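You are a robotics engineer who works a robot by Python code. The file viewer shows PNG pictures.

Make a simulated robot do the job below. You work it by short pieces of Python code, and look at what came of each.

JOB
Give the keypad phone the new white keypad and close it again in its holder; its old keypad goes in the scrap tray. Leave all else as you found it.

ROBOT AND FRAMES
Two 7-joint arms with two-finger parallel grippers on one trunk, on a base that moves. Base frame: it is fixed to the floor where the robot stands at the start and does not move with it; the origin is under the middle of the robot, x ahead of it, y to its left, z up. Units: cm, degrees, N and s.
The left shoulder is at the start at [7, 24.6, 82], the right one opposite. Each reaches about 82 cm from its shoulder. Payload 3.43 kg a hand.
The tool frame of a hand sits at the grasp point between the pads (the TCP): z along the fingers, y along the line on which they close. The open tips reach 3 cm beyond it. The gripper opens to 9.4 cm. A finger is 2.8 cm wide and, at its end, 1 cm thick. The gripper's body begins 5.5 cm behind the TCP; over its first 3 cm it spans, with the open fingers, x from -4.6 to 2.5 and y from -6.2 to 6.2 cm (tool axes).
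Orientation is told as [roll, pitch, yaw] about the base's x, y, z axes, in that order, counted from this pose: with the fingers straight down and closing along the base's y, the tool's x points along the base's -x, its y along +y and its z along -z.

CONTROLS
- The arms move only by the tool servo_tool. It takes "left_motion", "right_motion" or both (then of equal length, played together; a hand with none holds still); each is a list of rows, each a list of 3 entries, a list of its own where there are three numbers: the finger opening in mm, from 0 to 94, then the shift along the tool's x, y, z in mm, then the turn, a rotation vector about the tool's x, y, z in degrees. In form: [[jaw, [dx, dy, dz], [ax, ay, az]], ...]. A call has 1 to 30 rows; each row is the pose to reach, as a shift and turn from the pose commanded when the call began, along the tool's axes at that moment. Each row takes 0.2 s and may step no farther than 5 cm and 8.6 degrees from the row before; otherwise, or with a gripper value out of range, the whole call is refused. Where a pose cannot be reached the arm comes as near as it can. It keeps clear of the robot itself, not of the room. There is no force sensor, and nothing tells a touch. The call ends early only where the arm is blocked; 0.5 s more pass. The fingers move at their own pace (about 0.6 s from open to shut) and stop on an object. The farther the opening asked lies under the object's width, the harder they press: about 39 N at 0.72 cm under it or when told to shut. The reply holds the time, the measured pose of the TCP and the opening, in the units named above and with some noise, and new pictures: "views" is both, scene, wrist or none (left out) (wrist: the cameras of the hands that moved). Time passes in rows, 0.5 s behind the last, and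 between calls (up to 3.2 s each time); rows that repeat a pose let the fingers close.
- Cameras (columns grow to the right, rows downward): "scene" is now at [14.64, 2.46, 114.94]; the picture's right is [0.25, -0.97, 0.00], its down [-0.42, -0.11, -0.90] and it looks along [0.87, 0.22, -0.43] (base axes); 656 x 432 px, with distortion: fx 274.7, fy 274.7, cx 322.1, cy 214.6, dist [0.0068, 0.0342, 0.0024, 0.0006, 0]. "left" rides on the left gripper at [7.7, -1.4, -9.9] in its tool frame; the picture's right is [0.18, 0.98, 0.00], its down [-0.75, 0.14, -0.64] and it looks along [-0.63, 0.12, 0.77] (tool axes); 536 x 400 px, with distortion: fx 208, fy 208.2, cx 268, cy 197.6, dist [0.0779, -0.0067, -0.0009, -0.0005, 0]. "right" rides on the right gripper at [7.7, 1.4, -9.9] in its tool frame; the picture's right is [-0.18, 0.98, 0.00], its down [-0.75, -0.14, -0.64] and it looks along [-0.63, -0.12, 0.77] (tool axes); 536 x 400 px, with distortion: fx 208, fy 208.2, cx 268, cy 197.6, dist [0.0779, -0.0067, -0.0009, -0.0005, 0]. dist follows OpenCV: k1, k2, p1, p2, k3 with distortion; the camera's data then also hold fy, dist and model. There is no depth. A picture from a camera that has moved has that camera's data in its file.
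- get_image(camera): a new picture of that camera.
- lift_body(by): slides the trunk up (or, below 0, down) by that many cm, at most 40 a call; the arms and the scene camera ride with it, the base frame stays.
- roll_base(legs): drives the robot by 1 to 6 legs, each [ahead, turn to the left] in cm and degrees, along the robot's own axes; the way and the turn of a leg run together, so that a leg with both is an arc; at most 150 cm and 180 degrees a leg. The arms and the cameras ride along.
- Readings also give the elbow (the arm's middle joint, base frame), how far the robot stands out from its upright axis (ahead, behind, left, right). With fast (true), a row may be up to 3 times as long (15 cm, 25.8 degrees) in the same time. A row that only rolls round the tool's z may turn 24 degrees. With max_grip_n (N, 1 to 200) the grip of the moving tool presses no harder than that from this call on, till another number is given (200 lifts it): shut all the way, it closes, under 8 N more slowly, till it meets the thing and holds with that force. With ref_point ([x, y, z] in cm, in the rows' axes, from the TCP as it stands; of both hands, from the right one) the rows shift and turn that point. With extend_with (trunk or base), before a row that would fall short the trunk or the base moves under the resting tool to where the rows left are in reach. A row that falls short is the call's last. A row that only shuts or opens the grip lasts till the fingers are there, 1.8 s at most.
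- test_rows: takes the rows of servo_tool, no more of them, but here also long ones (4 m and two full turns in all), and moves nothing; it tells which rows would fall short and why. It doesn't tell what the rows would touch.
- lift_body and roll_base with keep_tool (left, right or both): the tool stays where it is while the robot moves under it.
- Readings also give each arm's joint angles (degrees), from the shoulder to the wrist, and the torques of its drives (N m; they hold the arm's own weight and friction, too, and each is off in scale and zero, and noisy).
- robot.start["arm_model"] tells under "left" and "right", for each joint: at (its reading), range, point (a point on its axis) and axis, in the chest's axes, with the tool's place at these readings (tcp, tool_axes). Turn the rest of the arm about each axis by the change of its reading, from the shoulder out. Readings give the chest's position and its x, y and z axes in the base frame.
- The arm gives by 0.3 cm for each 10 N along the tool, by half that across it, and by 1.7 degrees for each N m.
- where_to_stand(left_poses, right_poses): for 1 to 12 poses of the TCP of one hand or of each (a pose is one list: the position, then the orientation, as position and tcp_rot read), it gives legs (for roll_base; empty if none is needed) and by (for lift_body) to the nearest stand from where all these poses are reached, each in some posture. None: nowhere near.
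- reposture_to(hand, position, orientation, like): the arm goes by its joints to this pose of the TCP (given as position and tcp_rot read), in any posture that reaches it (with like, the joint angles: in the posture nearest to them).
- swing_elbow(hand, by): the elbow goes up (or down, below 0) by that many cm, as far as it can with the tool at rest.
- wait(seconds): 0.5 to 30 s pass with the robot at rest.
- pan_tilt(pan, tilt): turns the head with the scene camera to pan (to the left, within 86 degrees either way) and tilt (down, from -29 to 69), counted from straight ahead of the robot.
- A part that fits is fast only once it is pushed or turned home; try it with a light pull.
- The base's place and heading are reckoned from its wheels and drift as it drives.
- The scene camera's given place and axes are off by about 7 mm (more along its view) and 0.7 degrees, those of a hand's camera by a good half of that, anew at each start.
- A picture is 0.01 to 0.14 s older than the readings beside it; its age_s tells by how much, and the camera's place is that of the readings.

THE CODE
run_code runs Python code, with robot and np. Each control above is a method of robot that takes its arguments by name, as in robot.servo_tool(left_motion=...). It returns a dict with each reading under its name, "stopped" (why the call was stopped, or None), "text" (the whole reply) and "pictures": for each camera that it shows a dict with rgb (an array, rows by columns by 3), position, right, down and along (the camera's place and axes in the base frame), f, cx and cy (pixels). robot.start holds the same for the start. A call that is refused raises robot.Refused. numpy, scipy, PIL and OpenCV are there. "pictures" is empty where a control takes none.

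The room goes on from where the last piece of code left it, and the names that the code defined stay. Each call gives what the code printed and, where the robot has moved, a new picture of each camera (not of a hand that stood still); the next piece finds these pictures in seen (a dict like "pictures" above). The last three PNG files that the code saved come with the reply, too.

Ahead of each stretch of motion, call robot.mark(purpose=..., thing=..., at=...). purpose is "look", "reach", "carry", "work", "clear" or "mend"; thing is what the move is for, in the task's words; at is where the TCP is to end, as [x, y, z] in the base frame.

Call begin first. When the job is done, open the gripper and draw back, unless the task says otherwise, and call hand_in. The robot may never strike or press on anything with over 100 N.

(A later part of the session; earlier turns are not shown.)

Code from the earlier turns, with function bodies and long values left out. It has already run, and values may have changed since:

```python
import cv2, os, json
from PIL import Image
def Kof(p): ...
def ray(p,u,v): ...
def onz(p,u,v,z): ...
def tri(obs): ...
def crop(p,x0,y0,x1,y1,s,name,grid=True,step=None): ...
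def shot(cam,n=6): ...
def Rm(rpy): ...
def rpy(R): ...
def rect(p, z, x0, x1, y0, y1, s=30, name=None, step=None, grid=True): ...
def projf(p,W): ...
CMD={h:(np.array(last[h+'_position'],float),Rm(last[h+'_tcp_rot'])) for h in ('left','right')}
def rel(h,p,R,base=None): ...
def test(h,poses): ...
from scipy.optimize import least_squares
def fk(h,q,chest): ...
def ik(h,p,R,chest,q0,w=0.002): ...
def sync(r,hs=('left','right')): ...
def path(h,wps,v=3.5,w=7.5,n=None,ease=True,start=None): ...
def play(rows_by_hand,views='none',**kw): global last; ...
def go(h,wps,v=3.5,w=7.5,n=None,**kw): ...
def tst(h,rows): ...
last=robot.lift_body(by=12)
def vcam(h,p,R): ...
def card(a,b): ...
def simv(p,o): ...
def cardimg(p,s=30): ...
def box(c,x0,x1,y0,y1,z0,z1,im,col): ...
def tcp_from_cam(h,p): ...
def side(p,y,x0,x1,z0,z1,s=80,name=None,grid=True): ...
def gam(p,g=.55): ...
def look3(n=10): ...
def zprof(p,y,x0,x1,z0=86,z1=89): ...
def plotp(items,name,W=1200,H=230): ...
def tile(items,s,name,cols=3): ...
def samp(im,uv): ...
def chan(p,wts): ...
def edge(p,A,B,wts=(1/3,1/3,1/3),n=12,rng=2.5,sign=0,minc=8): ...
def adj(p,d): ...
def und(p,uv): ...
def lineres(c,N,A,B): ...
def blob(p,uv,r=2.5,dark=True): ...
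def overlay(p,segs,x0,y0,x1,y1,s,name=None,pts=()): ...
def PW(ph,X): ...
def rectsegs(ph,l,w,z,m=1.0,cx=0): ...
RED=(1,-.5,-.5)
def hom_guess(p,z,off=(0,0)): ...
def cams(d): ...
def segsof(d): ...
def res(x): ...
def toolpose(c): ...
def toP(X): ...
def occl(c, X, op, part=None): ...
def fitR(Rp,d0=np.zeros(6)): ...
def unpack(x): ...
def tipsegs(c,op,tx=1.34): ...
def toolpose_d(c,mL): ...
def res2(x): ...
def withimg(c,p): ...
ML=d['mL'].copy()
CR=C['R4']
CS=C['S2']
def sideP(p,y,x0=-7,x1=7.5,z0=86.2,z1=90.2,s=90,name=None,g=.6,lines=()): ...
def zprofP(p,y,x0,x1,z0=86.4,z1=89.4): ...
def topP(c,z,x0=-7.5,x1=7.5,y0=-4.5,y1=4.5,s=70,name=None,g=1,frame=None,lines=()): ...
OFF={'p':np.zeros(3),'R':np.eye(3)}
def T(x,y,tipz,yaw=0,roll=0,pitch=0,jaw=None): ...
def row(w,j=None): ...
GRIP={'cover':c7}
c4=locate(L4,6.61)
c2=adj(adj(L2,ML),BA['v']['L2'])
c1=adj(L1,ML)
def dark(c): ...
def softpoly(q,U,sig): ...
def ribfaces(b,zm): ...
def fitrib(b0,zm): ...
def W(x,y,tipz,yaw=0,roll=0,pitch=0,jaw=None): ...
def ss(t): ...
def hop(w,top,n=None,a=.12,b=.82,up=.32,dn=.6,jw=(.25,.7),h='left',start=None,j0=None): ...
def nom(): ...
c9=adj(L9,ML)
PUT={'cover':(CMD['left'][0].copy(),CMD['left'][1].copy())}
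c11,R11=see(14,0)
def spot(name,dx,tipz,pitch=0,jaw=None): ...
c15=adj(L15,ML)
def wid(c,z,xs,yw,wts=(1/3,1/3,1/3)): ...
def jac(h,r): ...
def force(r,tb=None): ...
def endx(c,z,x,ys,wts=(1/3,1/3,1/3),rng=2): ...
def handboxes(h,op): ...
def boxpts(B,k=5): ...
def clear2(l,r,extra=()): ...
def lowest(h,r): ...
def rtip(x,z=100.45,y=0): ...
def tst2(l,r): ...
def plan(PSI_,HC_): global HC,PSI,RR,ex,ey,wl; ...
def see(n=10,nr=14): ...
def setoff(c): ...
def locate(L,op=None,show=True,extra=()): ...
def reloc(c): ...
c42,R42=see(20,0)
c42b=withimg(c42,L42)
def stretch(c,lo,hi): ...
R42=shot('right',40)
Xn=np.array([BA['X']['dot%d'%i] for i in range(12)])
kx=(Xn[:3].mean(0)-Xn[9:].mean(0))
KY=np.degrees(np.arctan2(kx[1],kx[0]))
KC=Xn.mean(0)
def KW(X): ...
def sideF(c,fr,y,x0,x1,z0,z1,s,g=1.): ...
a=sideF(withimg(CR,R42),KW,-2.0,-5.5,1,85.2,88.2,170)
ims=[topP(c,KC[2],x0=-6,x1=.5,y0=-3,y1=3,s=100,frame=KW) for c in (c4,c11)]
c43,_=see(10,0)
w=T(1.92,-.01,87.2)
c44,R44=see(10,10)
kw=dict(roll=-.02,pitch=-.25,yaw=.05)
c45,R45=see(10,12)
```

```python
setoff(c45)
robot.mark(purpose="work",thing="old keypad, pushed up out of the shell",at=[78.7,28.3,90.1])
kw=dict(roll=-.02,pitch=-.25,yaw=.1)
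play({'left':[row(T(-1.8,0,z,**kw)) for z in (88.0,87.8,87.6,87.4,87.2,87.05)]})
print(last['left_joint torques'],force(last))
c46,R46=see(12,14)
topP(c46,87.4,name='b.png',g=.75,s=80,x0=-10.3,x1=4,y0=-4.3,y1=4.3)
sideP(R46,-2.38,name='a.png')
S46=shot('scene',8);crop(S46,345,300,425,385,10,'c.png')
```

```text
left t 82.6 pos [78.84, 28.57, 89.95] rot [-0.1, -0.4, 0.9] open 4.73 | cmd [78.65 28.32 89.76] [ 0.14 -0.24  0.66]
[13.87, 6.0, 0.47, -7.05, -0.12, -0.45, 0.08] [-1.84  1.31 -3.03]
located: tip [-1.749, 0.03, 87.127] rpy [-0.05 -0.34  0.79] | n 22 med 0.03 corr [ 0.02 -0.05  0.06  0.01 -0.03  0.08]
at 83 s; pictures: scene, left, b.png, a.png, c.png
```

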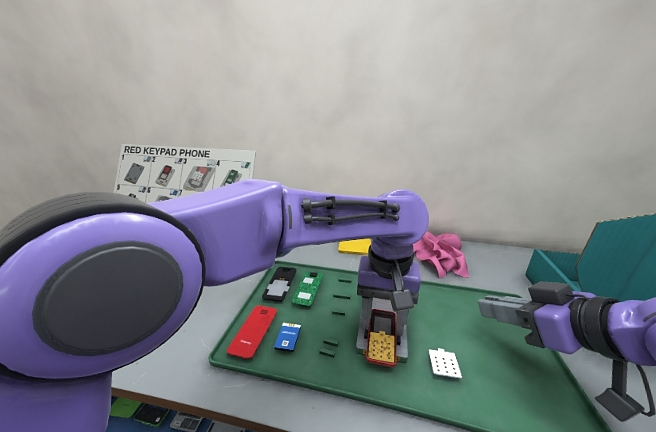

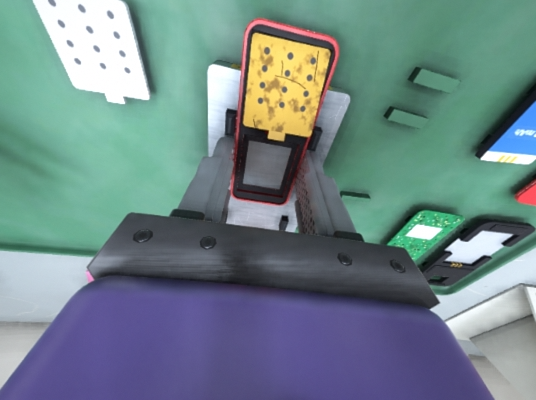

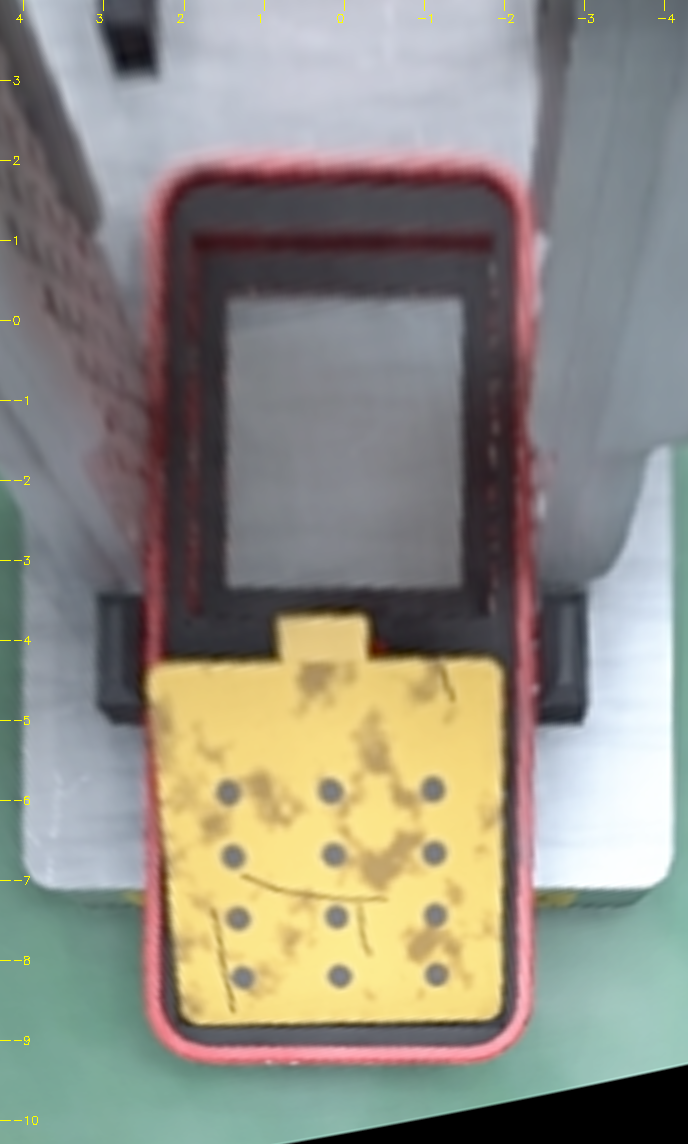

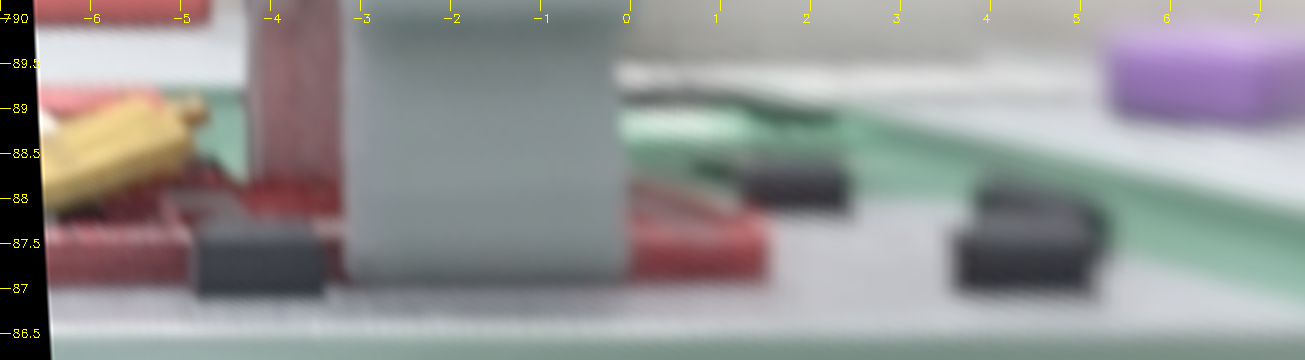

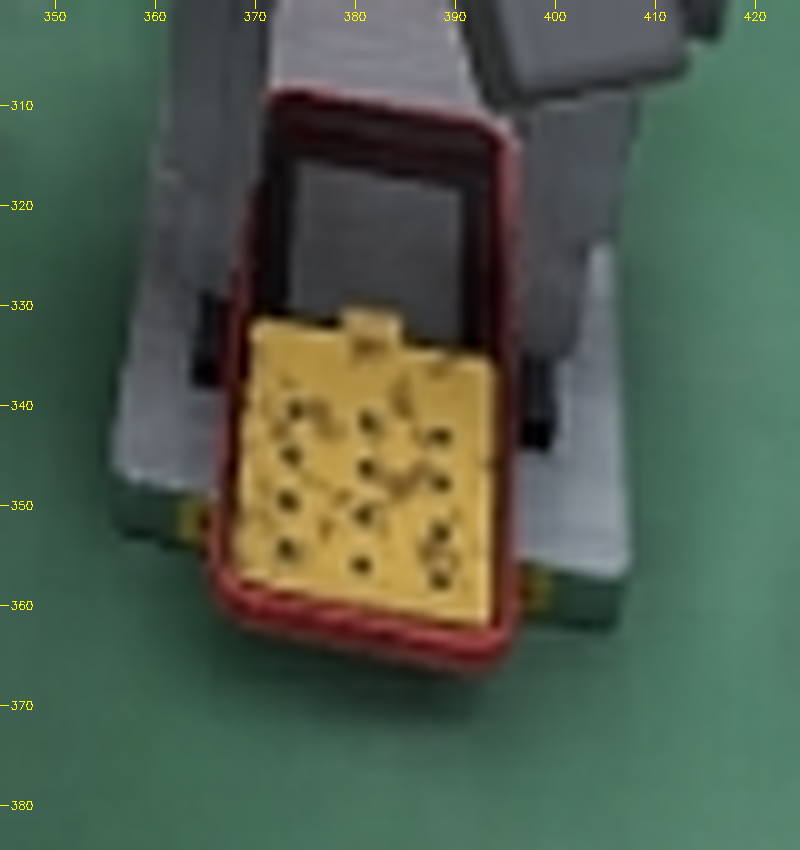

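```python
setoff(c46);OFF['p']=OFF['p']+[0,0,.06]
PUT['shell']=(CMD['left'][0]+[0,0,.06],CMD['left'][1].copy())
robot.mark(purpose="reach",thing="old keypad",at=[74.8,28.3,90.9])
rows=[row(T(-1.75,.03,87.13),54)]+[row(T(x,.02,z),j) for x,z,j in ((-1.75,87.6,54),(-2.0,88.3,54),(-3.2,88.55,54),(-4.7,88.5,52),(-5.6,88.25,50),(-5.7,87.92,48))]
play({'left':rows})
c47,_=see(10,0)
topP(c47,88.1,name='b.png',g=.75,s=80,x0=-10.3,x1=2.5,y0=-4.3,y1=4.3)
crop(c2,385,55,536,210,6,'a.png')
tr=[((486,64),(None)),]
for uv in ((486,65),(395,181),(456,197),(536,78)): print(uv,onz(c2,*uv,88))
print('tri',tri([(c2,395.5,181),(c1,430,219),(CS,127,252)]),tri([(c2,457,197),(c1,509,243),(CS,89,247)]))
```

```text
left t 84.6 pos [74.7, 28.3, 90.76] rot [0.2, 0.1, 0.3] open 4.83 | cmd [74.72 28.27 90.62] [0.2  0.09 0.52]
located: tip [-5.819, 0.141, 87.895] rpy [0.32 0.21 0.35] | n 4 med 0.57 corr [ 0.01 -0.06 -0.01  0.03  0.    0.01]
(486, 65) [65.23 92.13 88.  ]
(395, 181) [85.25 91.62 88.  ]
(456, 197) [ 86.94 106.18  88.  ]
(536, 78) [ 65.72 100.08  88.  ]
tri (array([84.44, 90.3 , 89.07]), [0.39038843558147074, 0.8007550576772353, 0.579921571978163]) (array([ 87.59, 106.89,  87.18]), [0.4483409228659538, 0.4687096798592362, 0.8653690699711197])
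at 85 s; pictures: scene, left, b.png, a.png
```

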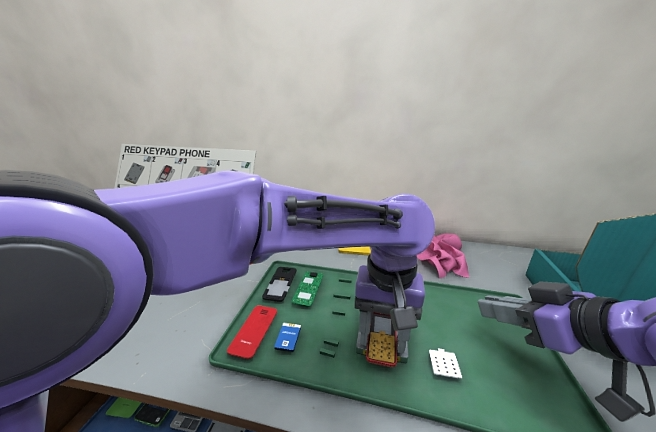

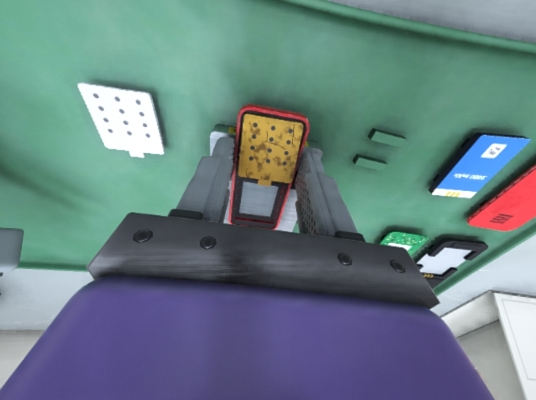

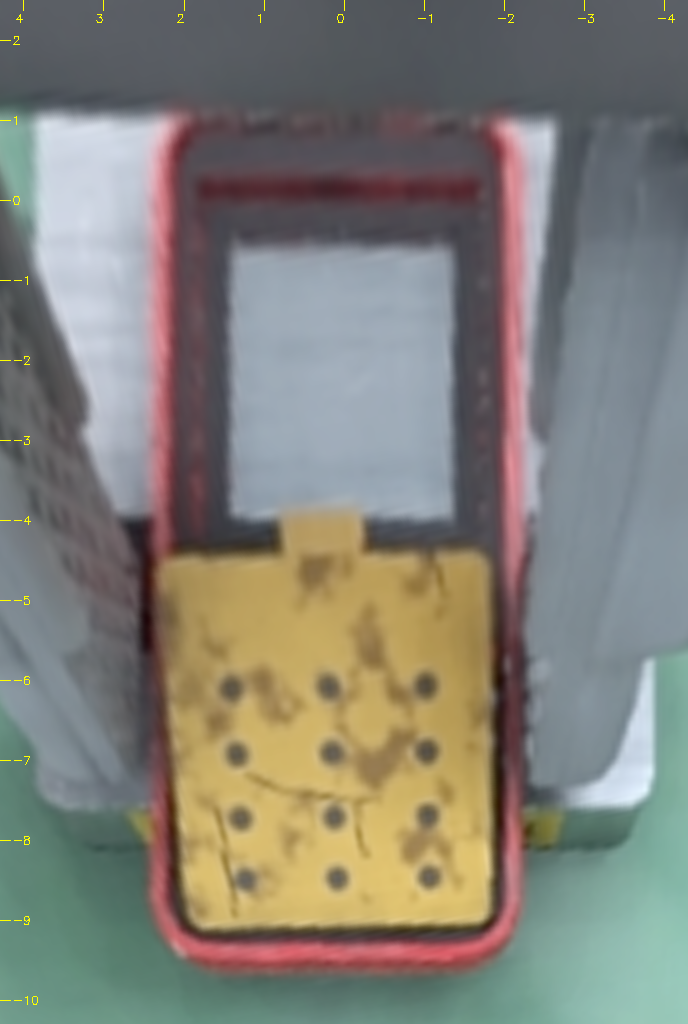

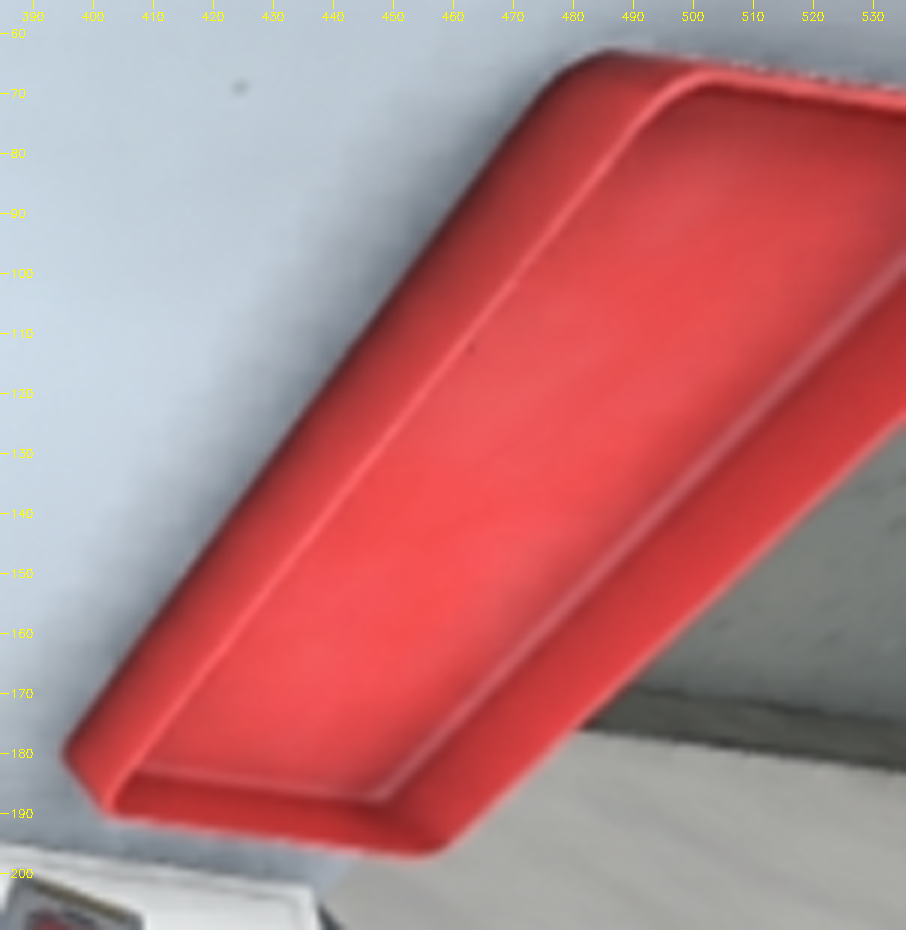

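```python
p_,R_=CMD['left']
play({'left':[(p_,R_,0)]},max_grip_n=10)
if 3.7<last['left_opening']<4.1:
    robot.mark(purpose="carry",thing="old keypad",at=[72,97,89.3])
    play({'left':[(p_+[0,0,dz],R_,0) for dz in (.25,.7,1.4,2.2)]})
L48=shot('left',8);c48=adj(L48,ML);R48=shot('right',8)
crop(gam(c48,.75),195,70,345,240,6,'a.png')
sideP(R48,-2.38,name='b.png',z1=92)
a=tri([(c2,403,189.5),(CS,126.5,251.5)]);b=tri([(c2,457,196.5),(CS,89,247)]);print(a,b)
zr=88.3
print([onz(c2,*uv,zr) for uv in ((403,189.5),(457,196.5),(499,67),(536,122))],onz(c2,395.5,181,85.2),onz(c2,483,64,85.2),onz(c2,449,187.5,85.5))
```

```text
left t 85.6 pos [74.63, 28.31, 90.64] rot [0.2, 0.1, 0.3] open 3.96 | cmd [74.72 28.27 90.62] [0.2  0.09 0.52]
left t 87.0 pos [74.75, 28.46, 92.94] rot [0.2, 0.1, 0.3] open 3.96 | cmd [74.72 28.27 92.82] [0.2  0.09 0.52]
(array([88.23, 95.56, 86.48]), [0.42504897055291596, 0.42504897055290636]) (array([ 88.13, 107.73,  86.31]), [0.6308545767704974, 0.6308545767705172])
[array([86.81, 94.19, 88.3 ]), array([ 86.6, 105.9,  88.3]), array([65.21, 93.75, 88.3 ]), array([ 70.95, 105.79,  88.3 ])] [86.83 94.09 85.2 ] [65.22 94.01 85.2 ] [ 86.32 105.92  85.5 ]
at 87 s; pictures: scene, left, a.png, b.png
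```

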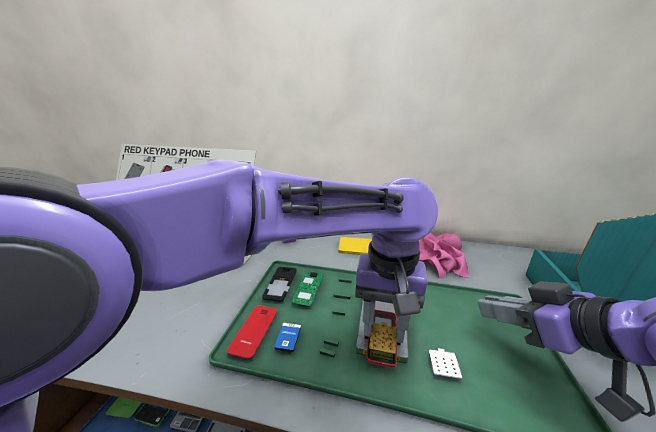

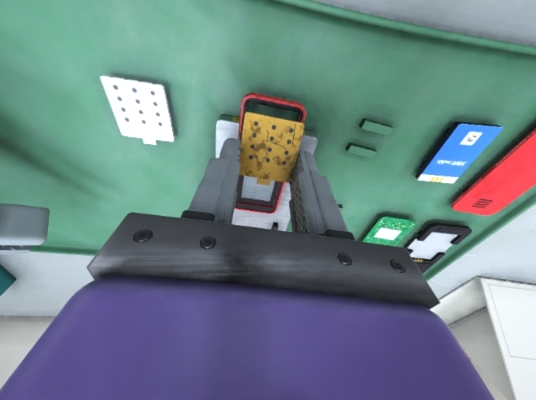

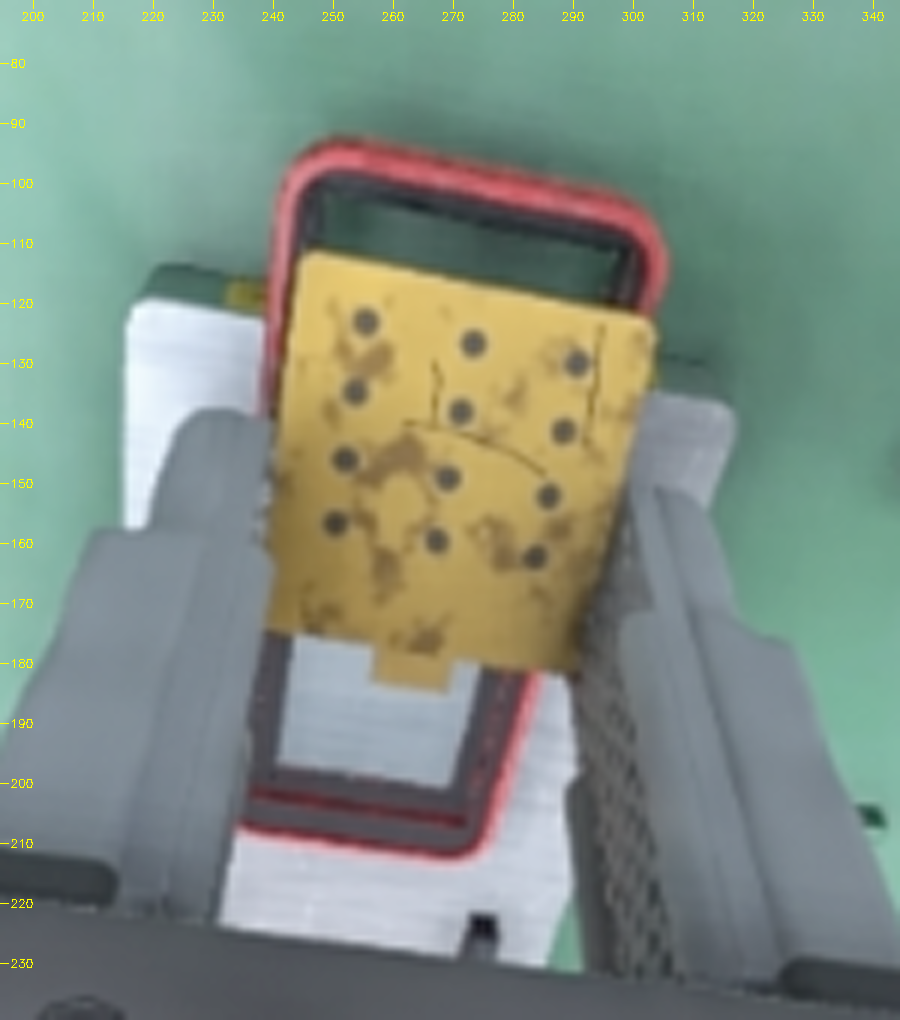

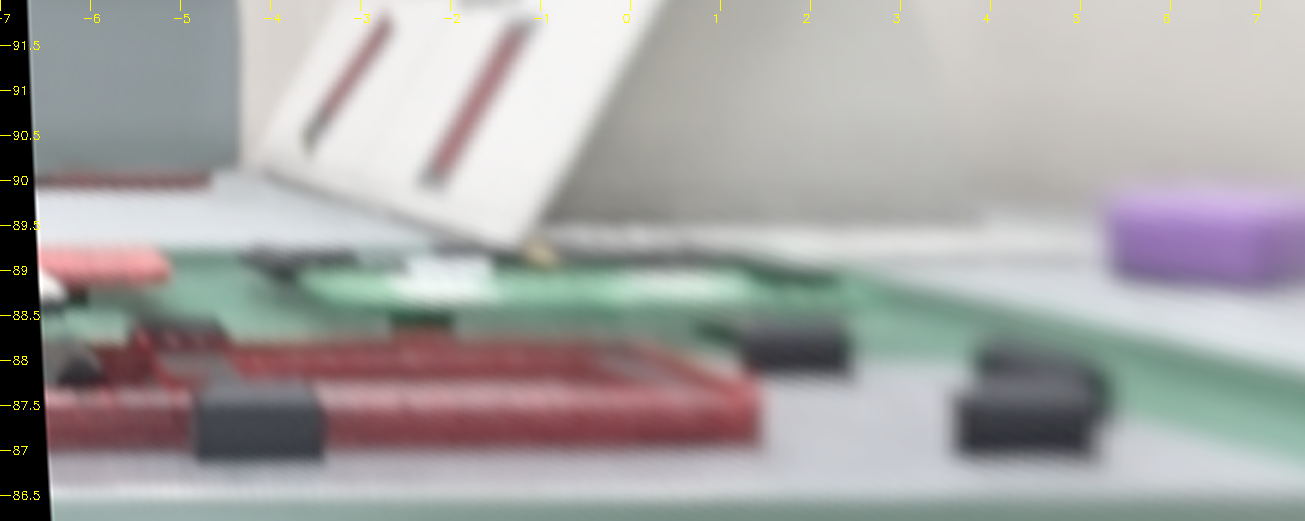

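```python
nom()
wt=W(70.5,99.3,86.6,10,roll=7,pitch=4)
rows=hop(W(70.5,99.3,87.2,10,roll=7,pitch=4),98.5,n=28,a=.03,b=.86,up=.2,dn=.74)+[row(wt)]
print(max(np.linalg.norm(a[0]-b[0]) for a,b in zip(rows,rows[1:])),tst('left',rows))
print([ (r_[0].round(1).tolist()) for r_ in rows[-10:]])
```

```text
4.571612641276006 every row is in reach
[[71.0, 93.2, 98.5], [70.9, 95.6, 98.5], [70.8, 97.4, 97.8], [70.7, 98.6, 96.5], [70.7, 99.0, 94.8], [70.7, 99.0, 93.1], [70.7, 99.0, 91.5], [70.7, 99.0, 90.4], [70.7, 99.0, 89.9], [70.7, 99.0, 89.3]]
at 87 s; pictures: scene
```

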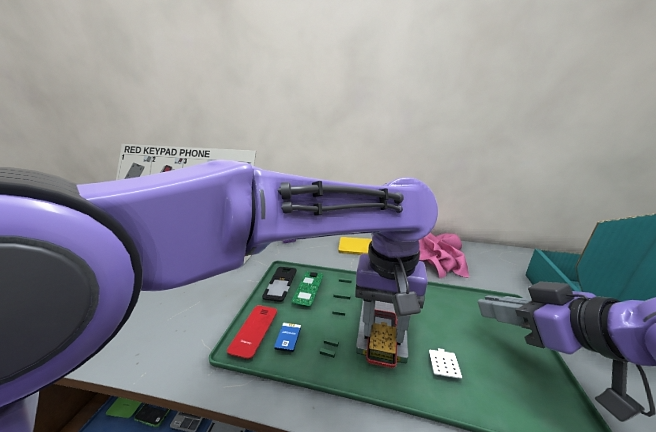

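```python
robot.mark(purpose="carry",thing="old keypad",at=[70.7,99,89.4])
play({'left':rows[:-4]})
rest=rows[-4:]
L49=shot('left',6);c49=adj(L49,ML)
rect(c49,88.3,60,80,88,110,40,'a.png',step=2)
```

```text
left t 92.5 pos [70.63, 99.1, 93.17] rot [6.8, 3.9, 10.3] open 3.96 | cmd [70.68 99.03 93.1 ] [ 6.88  4.02 10.21]
at 92 s; pictures: scene, left, a.png
```

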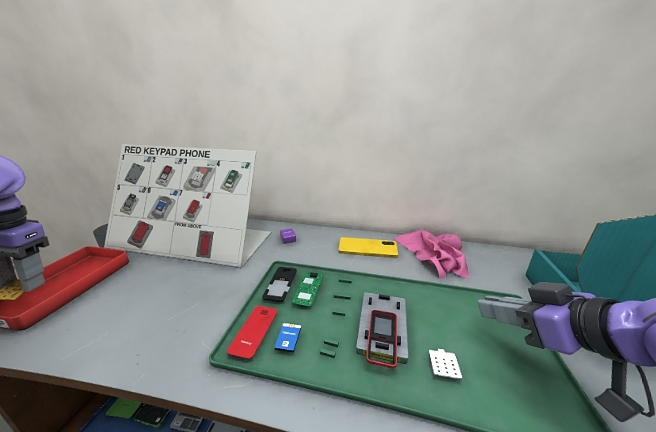

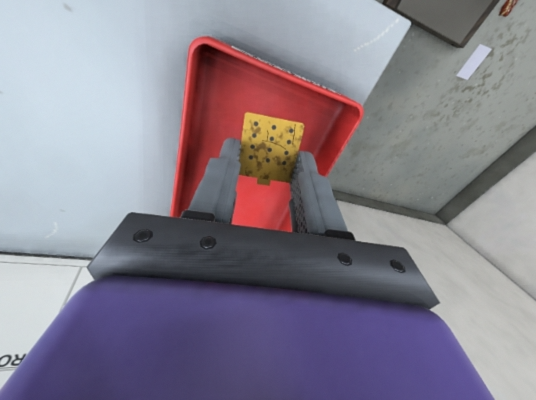

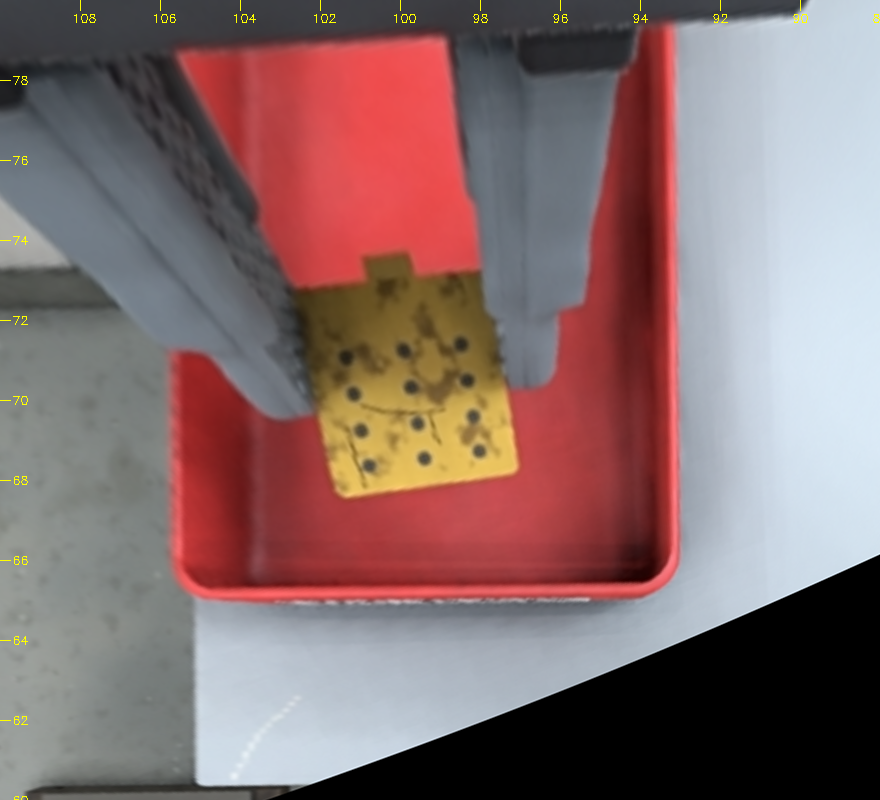

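```python
play({'left':rest});print(last['left_joint torques'])
robot.mark(purpose="clear",thing="old keypad",at=[70.7,99,93])
p_,R_=CMD['left']
play({'left':[(p_,R_,50),(p_+[0,0,.8],R_,50),(p_+[0,0,2.5],R_,50),(p_+[0,-.3,5],R_,50)]})
L50=shot('left',4)
crop(L50,150,20,400,240,4,'a.png')
```

```text
left t 94.1 pos [70.69, 99.24, 89.43] rot [6.8, 3.9, 10.3] open 3.96 | cmd [70.68 99.03 89.33] [ 6.88  4.02 10.21]
[12.16, -13.46, 4.0, -4.6, -0.23, -0.14, 0.06]
left t 95.8 pos [70.62, 98.84, 94.58] rot [6.7, 3.7, 10.3] open 5.02 | cmd [70.68 98.73 94.33] [ 6.88  4.02 10.21]
at 96 s; pictures: scene, left, a.png
```

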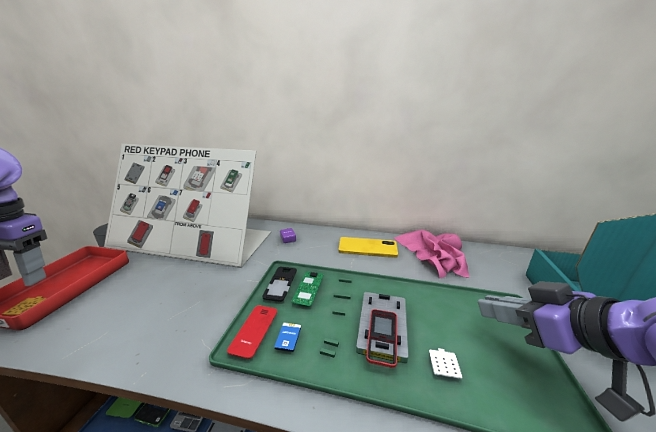

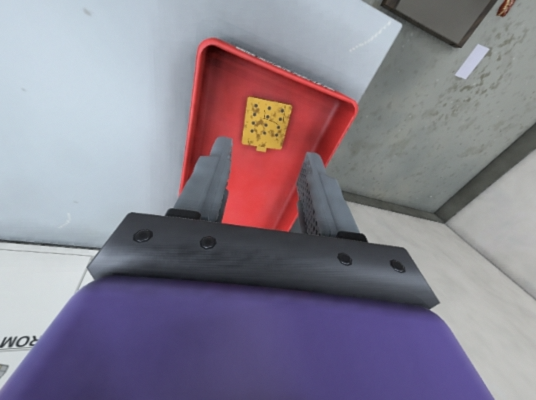

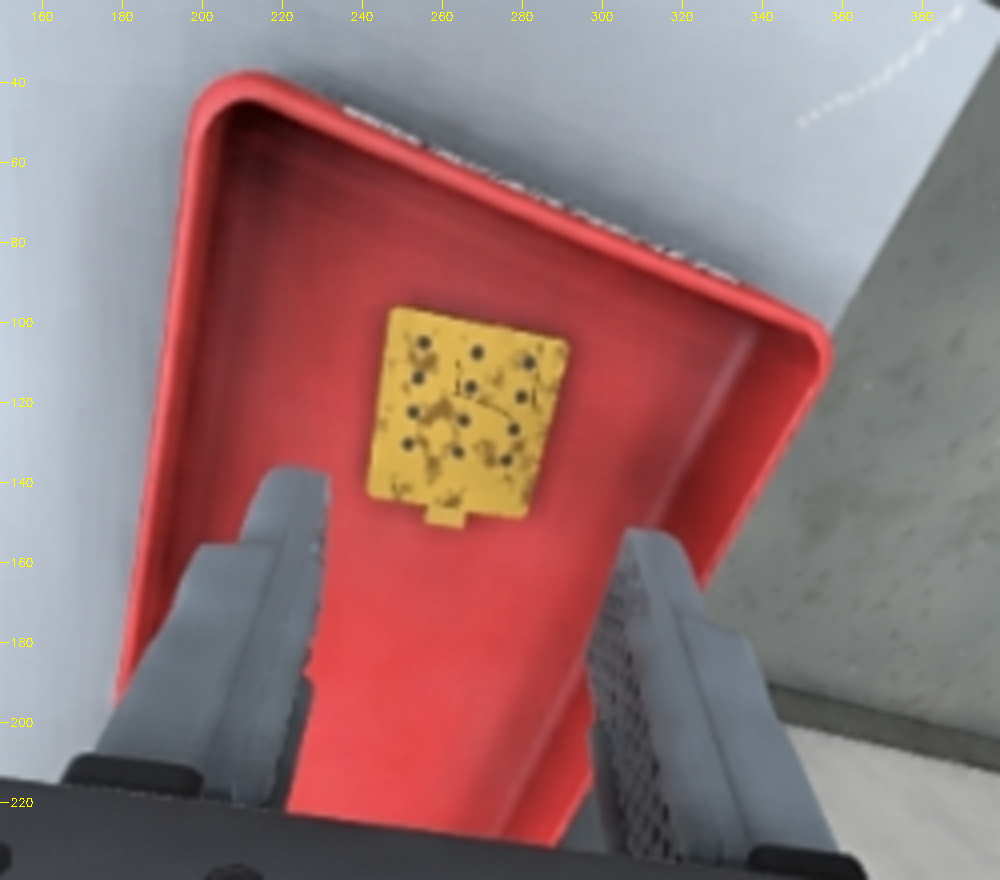

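```python
nom()
robot.mark(purpose="reach",thing="front shell of the keypad phone",at=[78.7,28.35,90.15])
rows=hop(T(-1.75,.02,88.3,jaw=56),97.5,n=28,a=.04,b=.9,up=.15,dn=.7)
print(tst('left',rows))
play({'left':rows})
c51,_=see(14,0)
topP(c51,87.4,name='b.png',g=.6,s=90,x0=-10,x1=3,y0=-4.3,y1=4.3)
```

```text
every row is in reach
left t 102.0 pos [78.73, 28.41, 91.3] rot [0.0, -0.3, 1.1] open 5.67 | cmd [78.67 28.39 91.06] [-0.12  0.    0.87]
located: tip [-1.708, 0.028, 88.356] rpy [-0.04 -0.28  0.79] | n 31 med 0.04 corr [-0.04 -0.07  0.02  0.   -0.04  0.02]
at 102 s; pictures: scene, left, b.png
```

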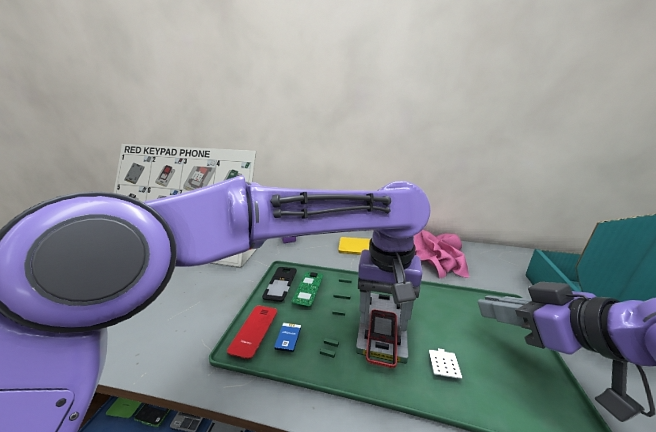

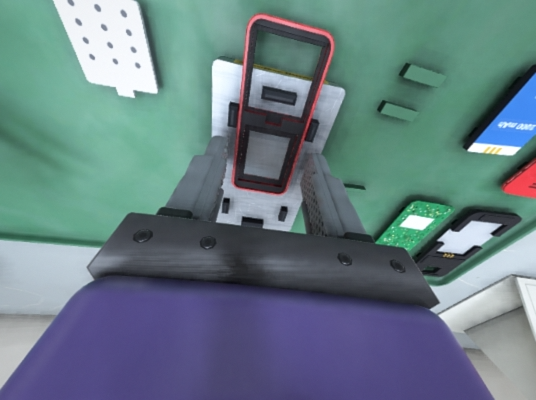

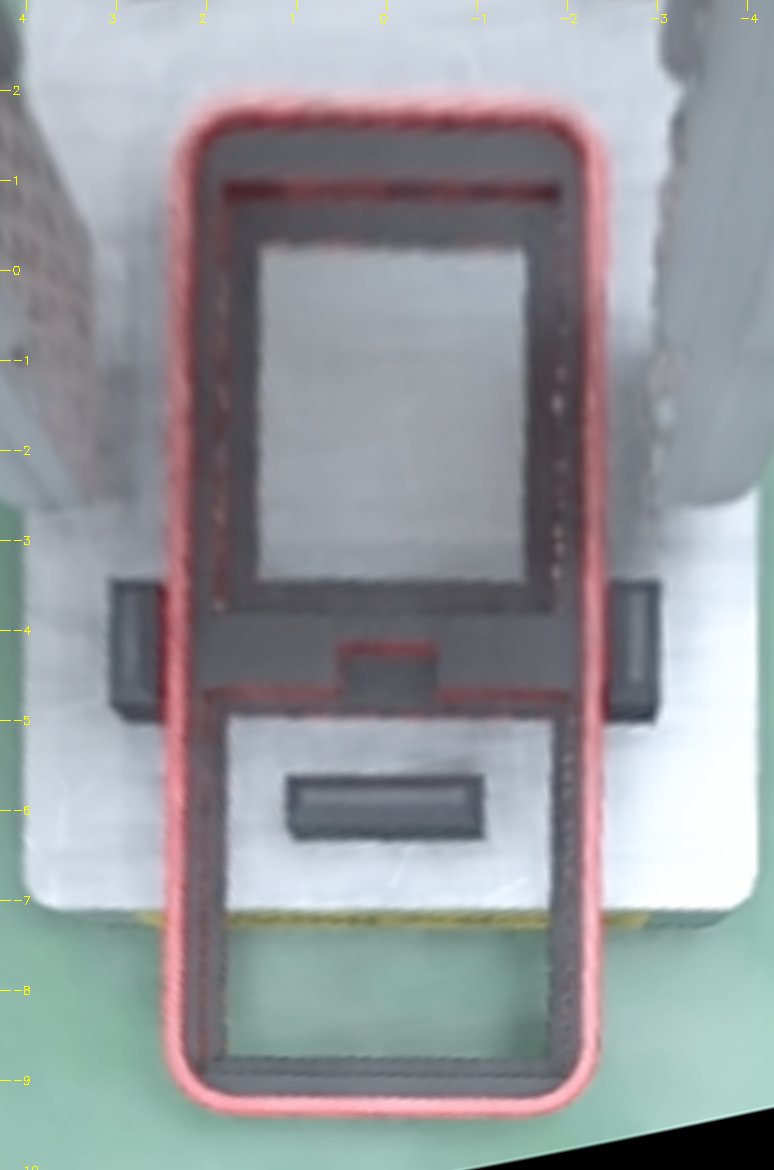

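```python
setoff(c51)
w=T(-1.78,-.01,87.15)
play({'left':[row(T(-1.76,0,87.9),55),row(T(-1.78,-.01,87.45),55),row(w,55),row(w,0)]},max_grip_n=20)
c52,_=see(10,0)
def shellpose(c,zr,x0=0):
    a=wid(c,zr,(x0-4.4,x0-3.4),2.41,RED) ;b=wid(c,zr,(x0-2.4,x0-.2),2.41,RED)
    return a,b
robot.mark(purpose="carry",thing="front shell of the keypad phone",at=[82.45,28.35,90.15])
setoff(c52)
play({'left':[row(T(x,0,z)) for x,z in ((-1.78,87.55),(-1.75,88.1),(-1.3,88.4),(0,88.45),(1.3,88.45),(1.85,88.35),(1.92,88.1))]})
c53,R53=see(12,10)
dz=(c53['tool'][0][2]-c52['tool'][0][2])
print('before',endx(c52,87.5,-9.38,(-1.5,1.5),RED),'now',endx(c53,87.5+dz,-5.63,(-1.7,-1.2),RED),endx(c53,87.5+dz,-5.63,(1.2,1.7),RED),wid(c53,87.45+dz,(-3.2,-2),2.41,RED),wid(c53,87.45+dz,(-1.5,0),2.41,RED))
topP(c53,87.5+dz,name='b.png',g=.6,s=80,x0=-6.8,x1=6.8,y0=-4.3,y1=4.3,lines=[((-5.63,-2.41),(5.63,-2.41)),((-5.63,2.41),(5.63,2.41)),((-5.63,-2.41),(-5.63,2.41)),((5.63,-2.41),(5.63,2.41))])
```

```text
left t 103.6 pos [78.7, 28.29, 89.91] rot [-0.2, 0.5, 1.0] open 4.74 | cmd [78.62 28.35 89.85] [-0.08  0.28  0.72]
located: tip [-1.832, -0.057, 87.116] rpy [0.   0.37 0.69] | n 27 med 0.07 corr [-0.02 -0.11  0.11  0.04 -0.07  0.08]
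left t 105.5 pos [82.39, 28.44, 91.01] rot [0.0, -0.2, 0.8] open 4.73 | cmd [82.35 28.45 90.84] [-0.08 -0.09  0.68]
located: tip [1.955, 0.04, 88.125] rpy [ 0.14 -0.05  0.77] | n 29 med 0.04 corr [-0.02  0.06 -0.    0.02 -0.04  0.04]
before -9.415 now -5.621 -5.619 [-2.35  2.48] [-2.36  2.48]
at 106 s; pictures: scene, left, b.png
```

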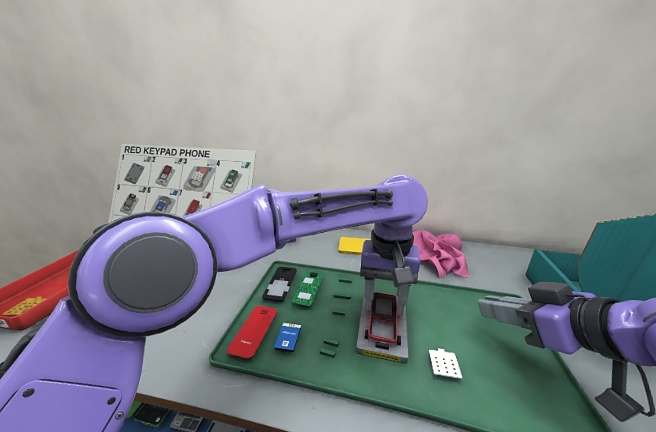

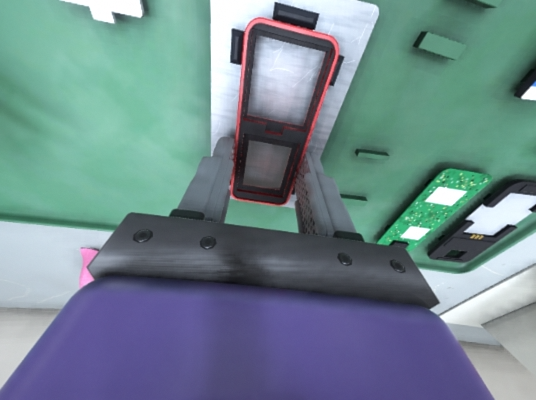

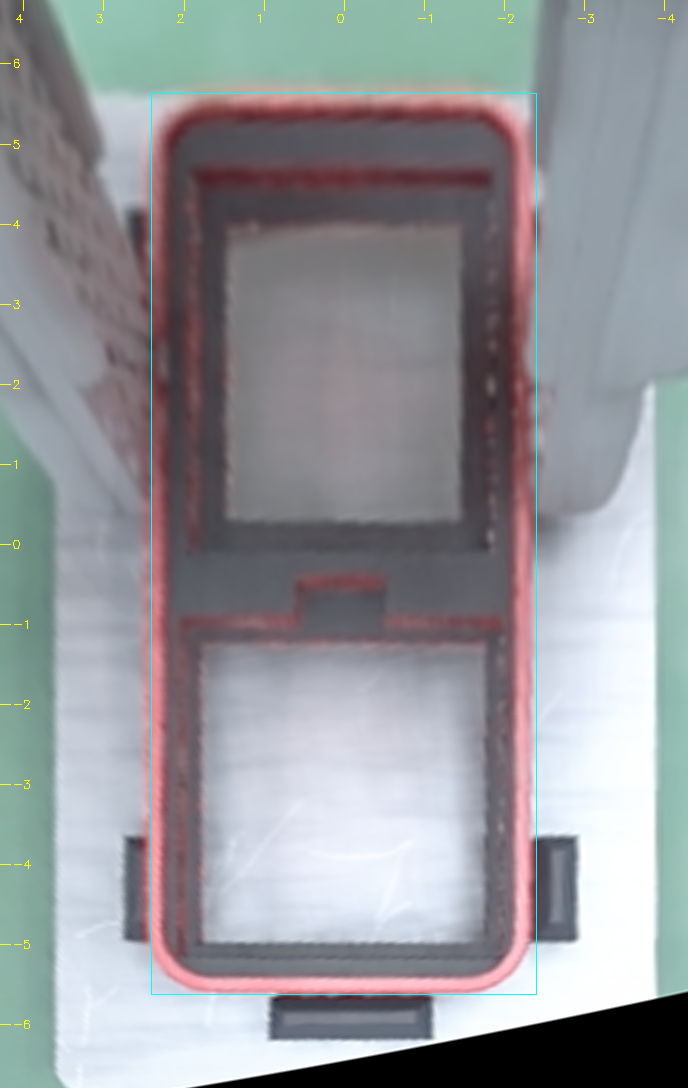

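```python
setoff(c53)
kw=dict(roll=.05,pitch=.1,yaw=.05)
play({'left':[row(T(1.94,0,z,**kw)) for z in (87.85,87.55,87.25,86.95,86.7,86.7,87.08)]})
print(last['left_joint torques'],force(last))
c54,R54=see(10,10)
print(endx(c54,87.5,-5.63,(-1.7,-1.2),RED),endx(c54,87.5,-5.63,(1.2,1.7),RED),wid(c54,87.45,(-3.2,-2),2.41,RED),wid(c54,87.45,(-1.5,0),2.41,RED))
sideP(R54,-2.38,name='a.png')
def K(x,y,tipz,yaw=0,roll=0,pitch=0,jaw=None):
    p=KW([x,y,tipz]);return W(*p,KY+yaw,roll,pitch,jaw)
nom()
rp=(CMD['right'][0],CMD['right'][1],10)
rows=hop(K(.57,0,87.6,jaw=19),92.6,n=9,start=(CMD['left'][0],CMD['left'][1]),j0=55,jw=(.35,.75))+[row(K(.57,0,86.68),19)]
print([float(round(clear2(a,rp),1)) for a in rows],tst('left',rows))
```

```text
left t 107.4 pos [82.43, 28.25, 89.93] rot [0.0, 0.1, 1.0] open 4.73 | cmd [82.34 28.41 89.79] [-0.16  0.06  0.61]
[17.55, 5.16, 2.79, -6.19, -0.15, -0.26, 0.01] [-2.72  0.44  0.24]
located: tip [1.934, -0.024, 87.119] rpy [0.06 0.12 0.79] | n 28 med 0.04 corr [ 0.03 -0.06  0.07  0.   -0.03  0.25]
-5.639 -5.639 [-2.42  2.42] [-2.42  2.42]
[9.5, 8.9, 7.2, 4.8, 2.4, 0.4, 0.0, 0.0, 0.0, 0.0] every row is in reach
at 107 s; pictures: scene, left, a.png
```

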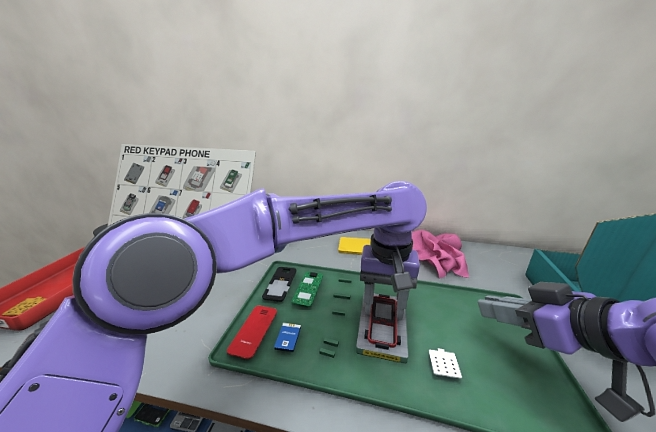

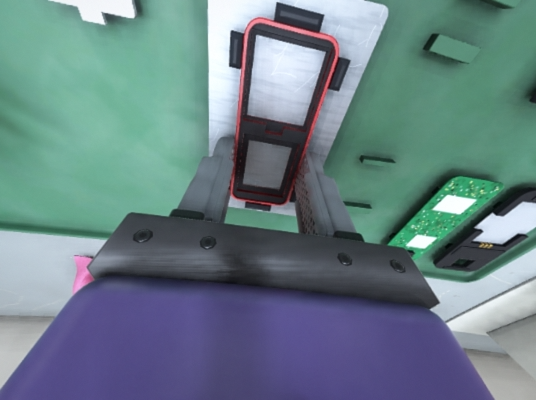

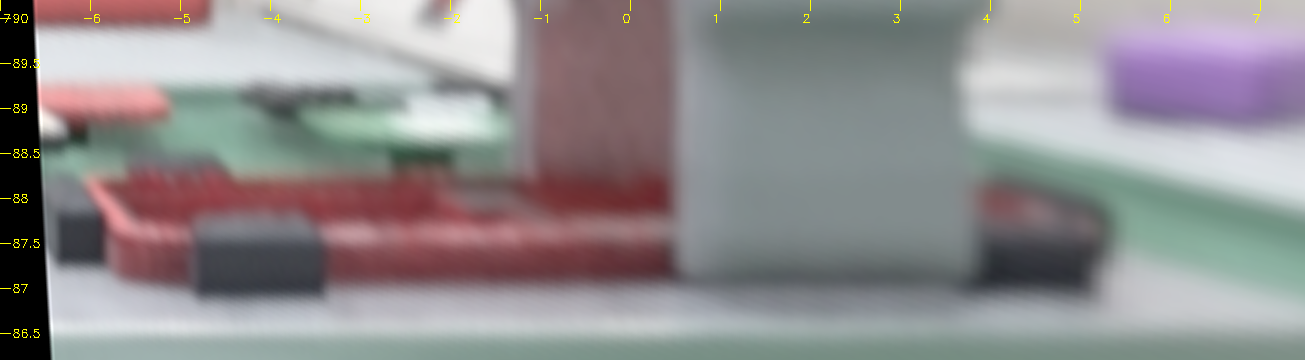

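```python
for dv in ([0,-2,0],[0,-3,0],[0,-4,0],[-1,-4,0],[1,-3,0],[2,-2,0]):
    rp=(CMD['right'][0]+dv,CMD['right'][1],10);print(dv,[float(round(clear2(a,rp),1)) for a in rows[4:]])
```

```text
[0, -2, 0] [4.4, 2.4, 1.3, 1.2, 1.2, 1.2]
[0, -3, 0] [5.3, 3.4, 2.3, 2.2, 2.2, 2.2]
[0, -4, 0] [6.3, 4.4, 3.3, 3.2, 3.2, 3.2]
[-1, -4, 0] [6.5, 4.5, 3.3, 3.2, 3.2, 3.2]
[1, -3, 0] [5.3, 3.5, 2.4, 2.3, 2.3, 2.3]
[2, -2, 0] [4.4, 2.5, 1.5, 1.4, 1.4, 1.4]
at 107 s; pictures: none, as the robot has not moved
```

```python
robot.mark(purpose="clear",thing="front shell of the keypad phone",at=[82.45,28.35,90.15])
p_,R_=CMD['left'];play({'left':[(p_+[0,0,.03],R_,55)]})
c55,R55=see(14,0);SHELL=c55
robot.mark(purpose="reach",thing="new white keypad",at=[78.0,18.8,89.7])
nom()
ll=hop(K(.6,0,87.7,jaw=19),92.8,n=10,jw=(.35,.75))
pr,Rr=CMD['right'];rr=[(pr+np.array([0,-2.5,0])*ss(s/5),Rr,10) for s in range(1,11)]
play({'left':ll,'right':rr})
KM=np.array([[x_,y_,0] for x_ in (-2.325,-3.06,-3.8,-4.53) for y_ in (1.187,0,-1.187)])
def dotsuv(c,Xw,r=3.5):
    return np.array([blob(c,q,r) if (q.min()>5 and q[0]<530) else [np.nan]*2 for q in projf(c,Xw)])
def locK(L):
    c=locate(L,show=True);c0=c;Xw=KW(KM+[0,0,KC[2]])
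    for it in range(2):
        uv=dotsuv(c,Xw,5 if it==0 else 3.5);ok=np.isfinite(uv[:,0])
        so=least_squares(lambda q:np.r_[q/np.array([.05]*3+[.08]*3),(projf(adj(c0,q),Xw[ok])-uv[ok]).ravel()/.1],np.zeros(6),loss='soft_l1');c=adj(c0,so.x)
    p,R=toolpose(c);t=p+R@[0,0,3];a=np.radians(KY);d_=t-KC
    print('dots: tip in keypad frame',np.round([d_[0]*np.cos(a)+d_[1]*np.sin(a)-3.43,-d_[0]*np.sin(a)+d_[1]*np.cos(a),t[2]],3).tolist(),'rpy',rpy(R),'KY',round(KY,2),'res',np.std(so.fun[6:]*.1).round(2),so.x)
    c['tool']=(p,R);c['cmd']=(CMD['left'][0].copy(),CMD['left'][1].copy());return c
c56=locK(shot('left',12))
topP(c56,KC[2],x0=-6,x1=2.5,y0=-3.5,y1=3.5,s=100,frame=KW,name='a.png')
topP(c55,87.4,name='b.png',g=.5,s=110,x0=-6.3,x1=1,y0=-3.3,y1=3.3)
```

```text
left t 107.9 pos [82.44, 28.28, 89.89] rot [0.0, 0.1, 0.6] open 5.53 | cmd [82.34 28.41 89.82] [-0.16  0.06  0.61]
located: tip [1.945, 0.024, 87.073] rpy [-0.12  0.29  0.46] | n 30 med 0.05 corr [-0.13 -0.03 -0.03  0.21 -0.1   0.04]
left t 111.2 pos [77.94, 18.99, 90.53] rot [-0.2, -0.1, 5.0] open 1.96 | cmd [77.92 18.86 90.46] [-0.12  0.01  4.83]
right t 111.2 pos [82.13, 7.15, 92.73] rot [-0.7, -58.0, 42.6] open 1.0 | cmd [82.21  7.31 92.48] [  0. -58.  42.]
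located: tip [-2.611, -9.435, 87.667] rpy [-0.11  0.    4.8 ] | n 44 med 0.04 corr [-0.07 -0.06  0.03  0.   -0.06  0.01]
dots: tip in keypad frame [0.623, 0.105, 87.735] rpy [-0.09 -0.04  4.81] KY 4.61 res 0.08 [ 0.04  0.05 -0.04 -0.04  0.01  0.  ]
at 111 s; pictures: scene, right, left, a.png, b.png
```

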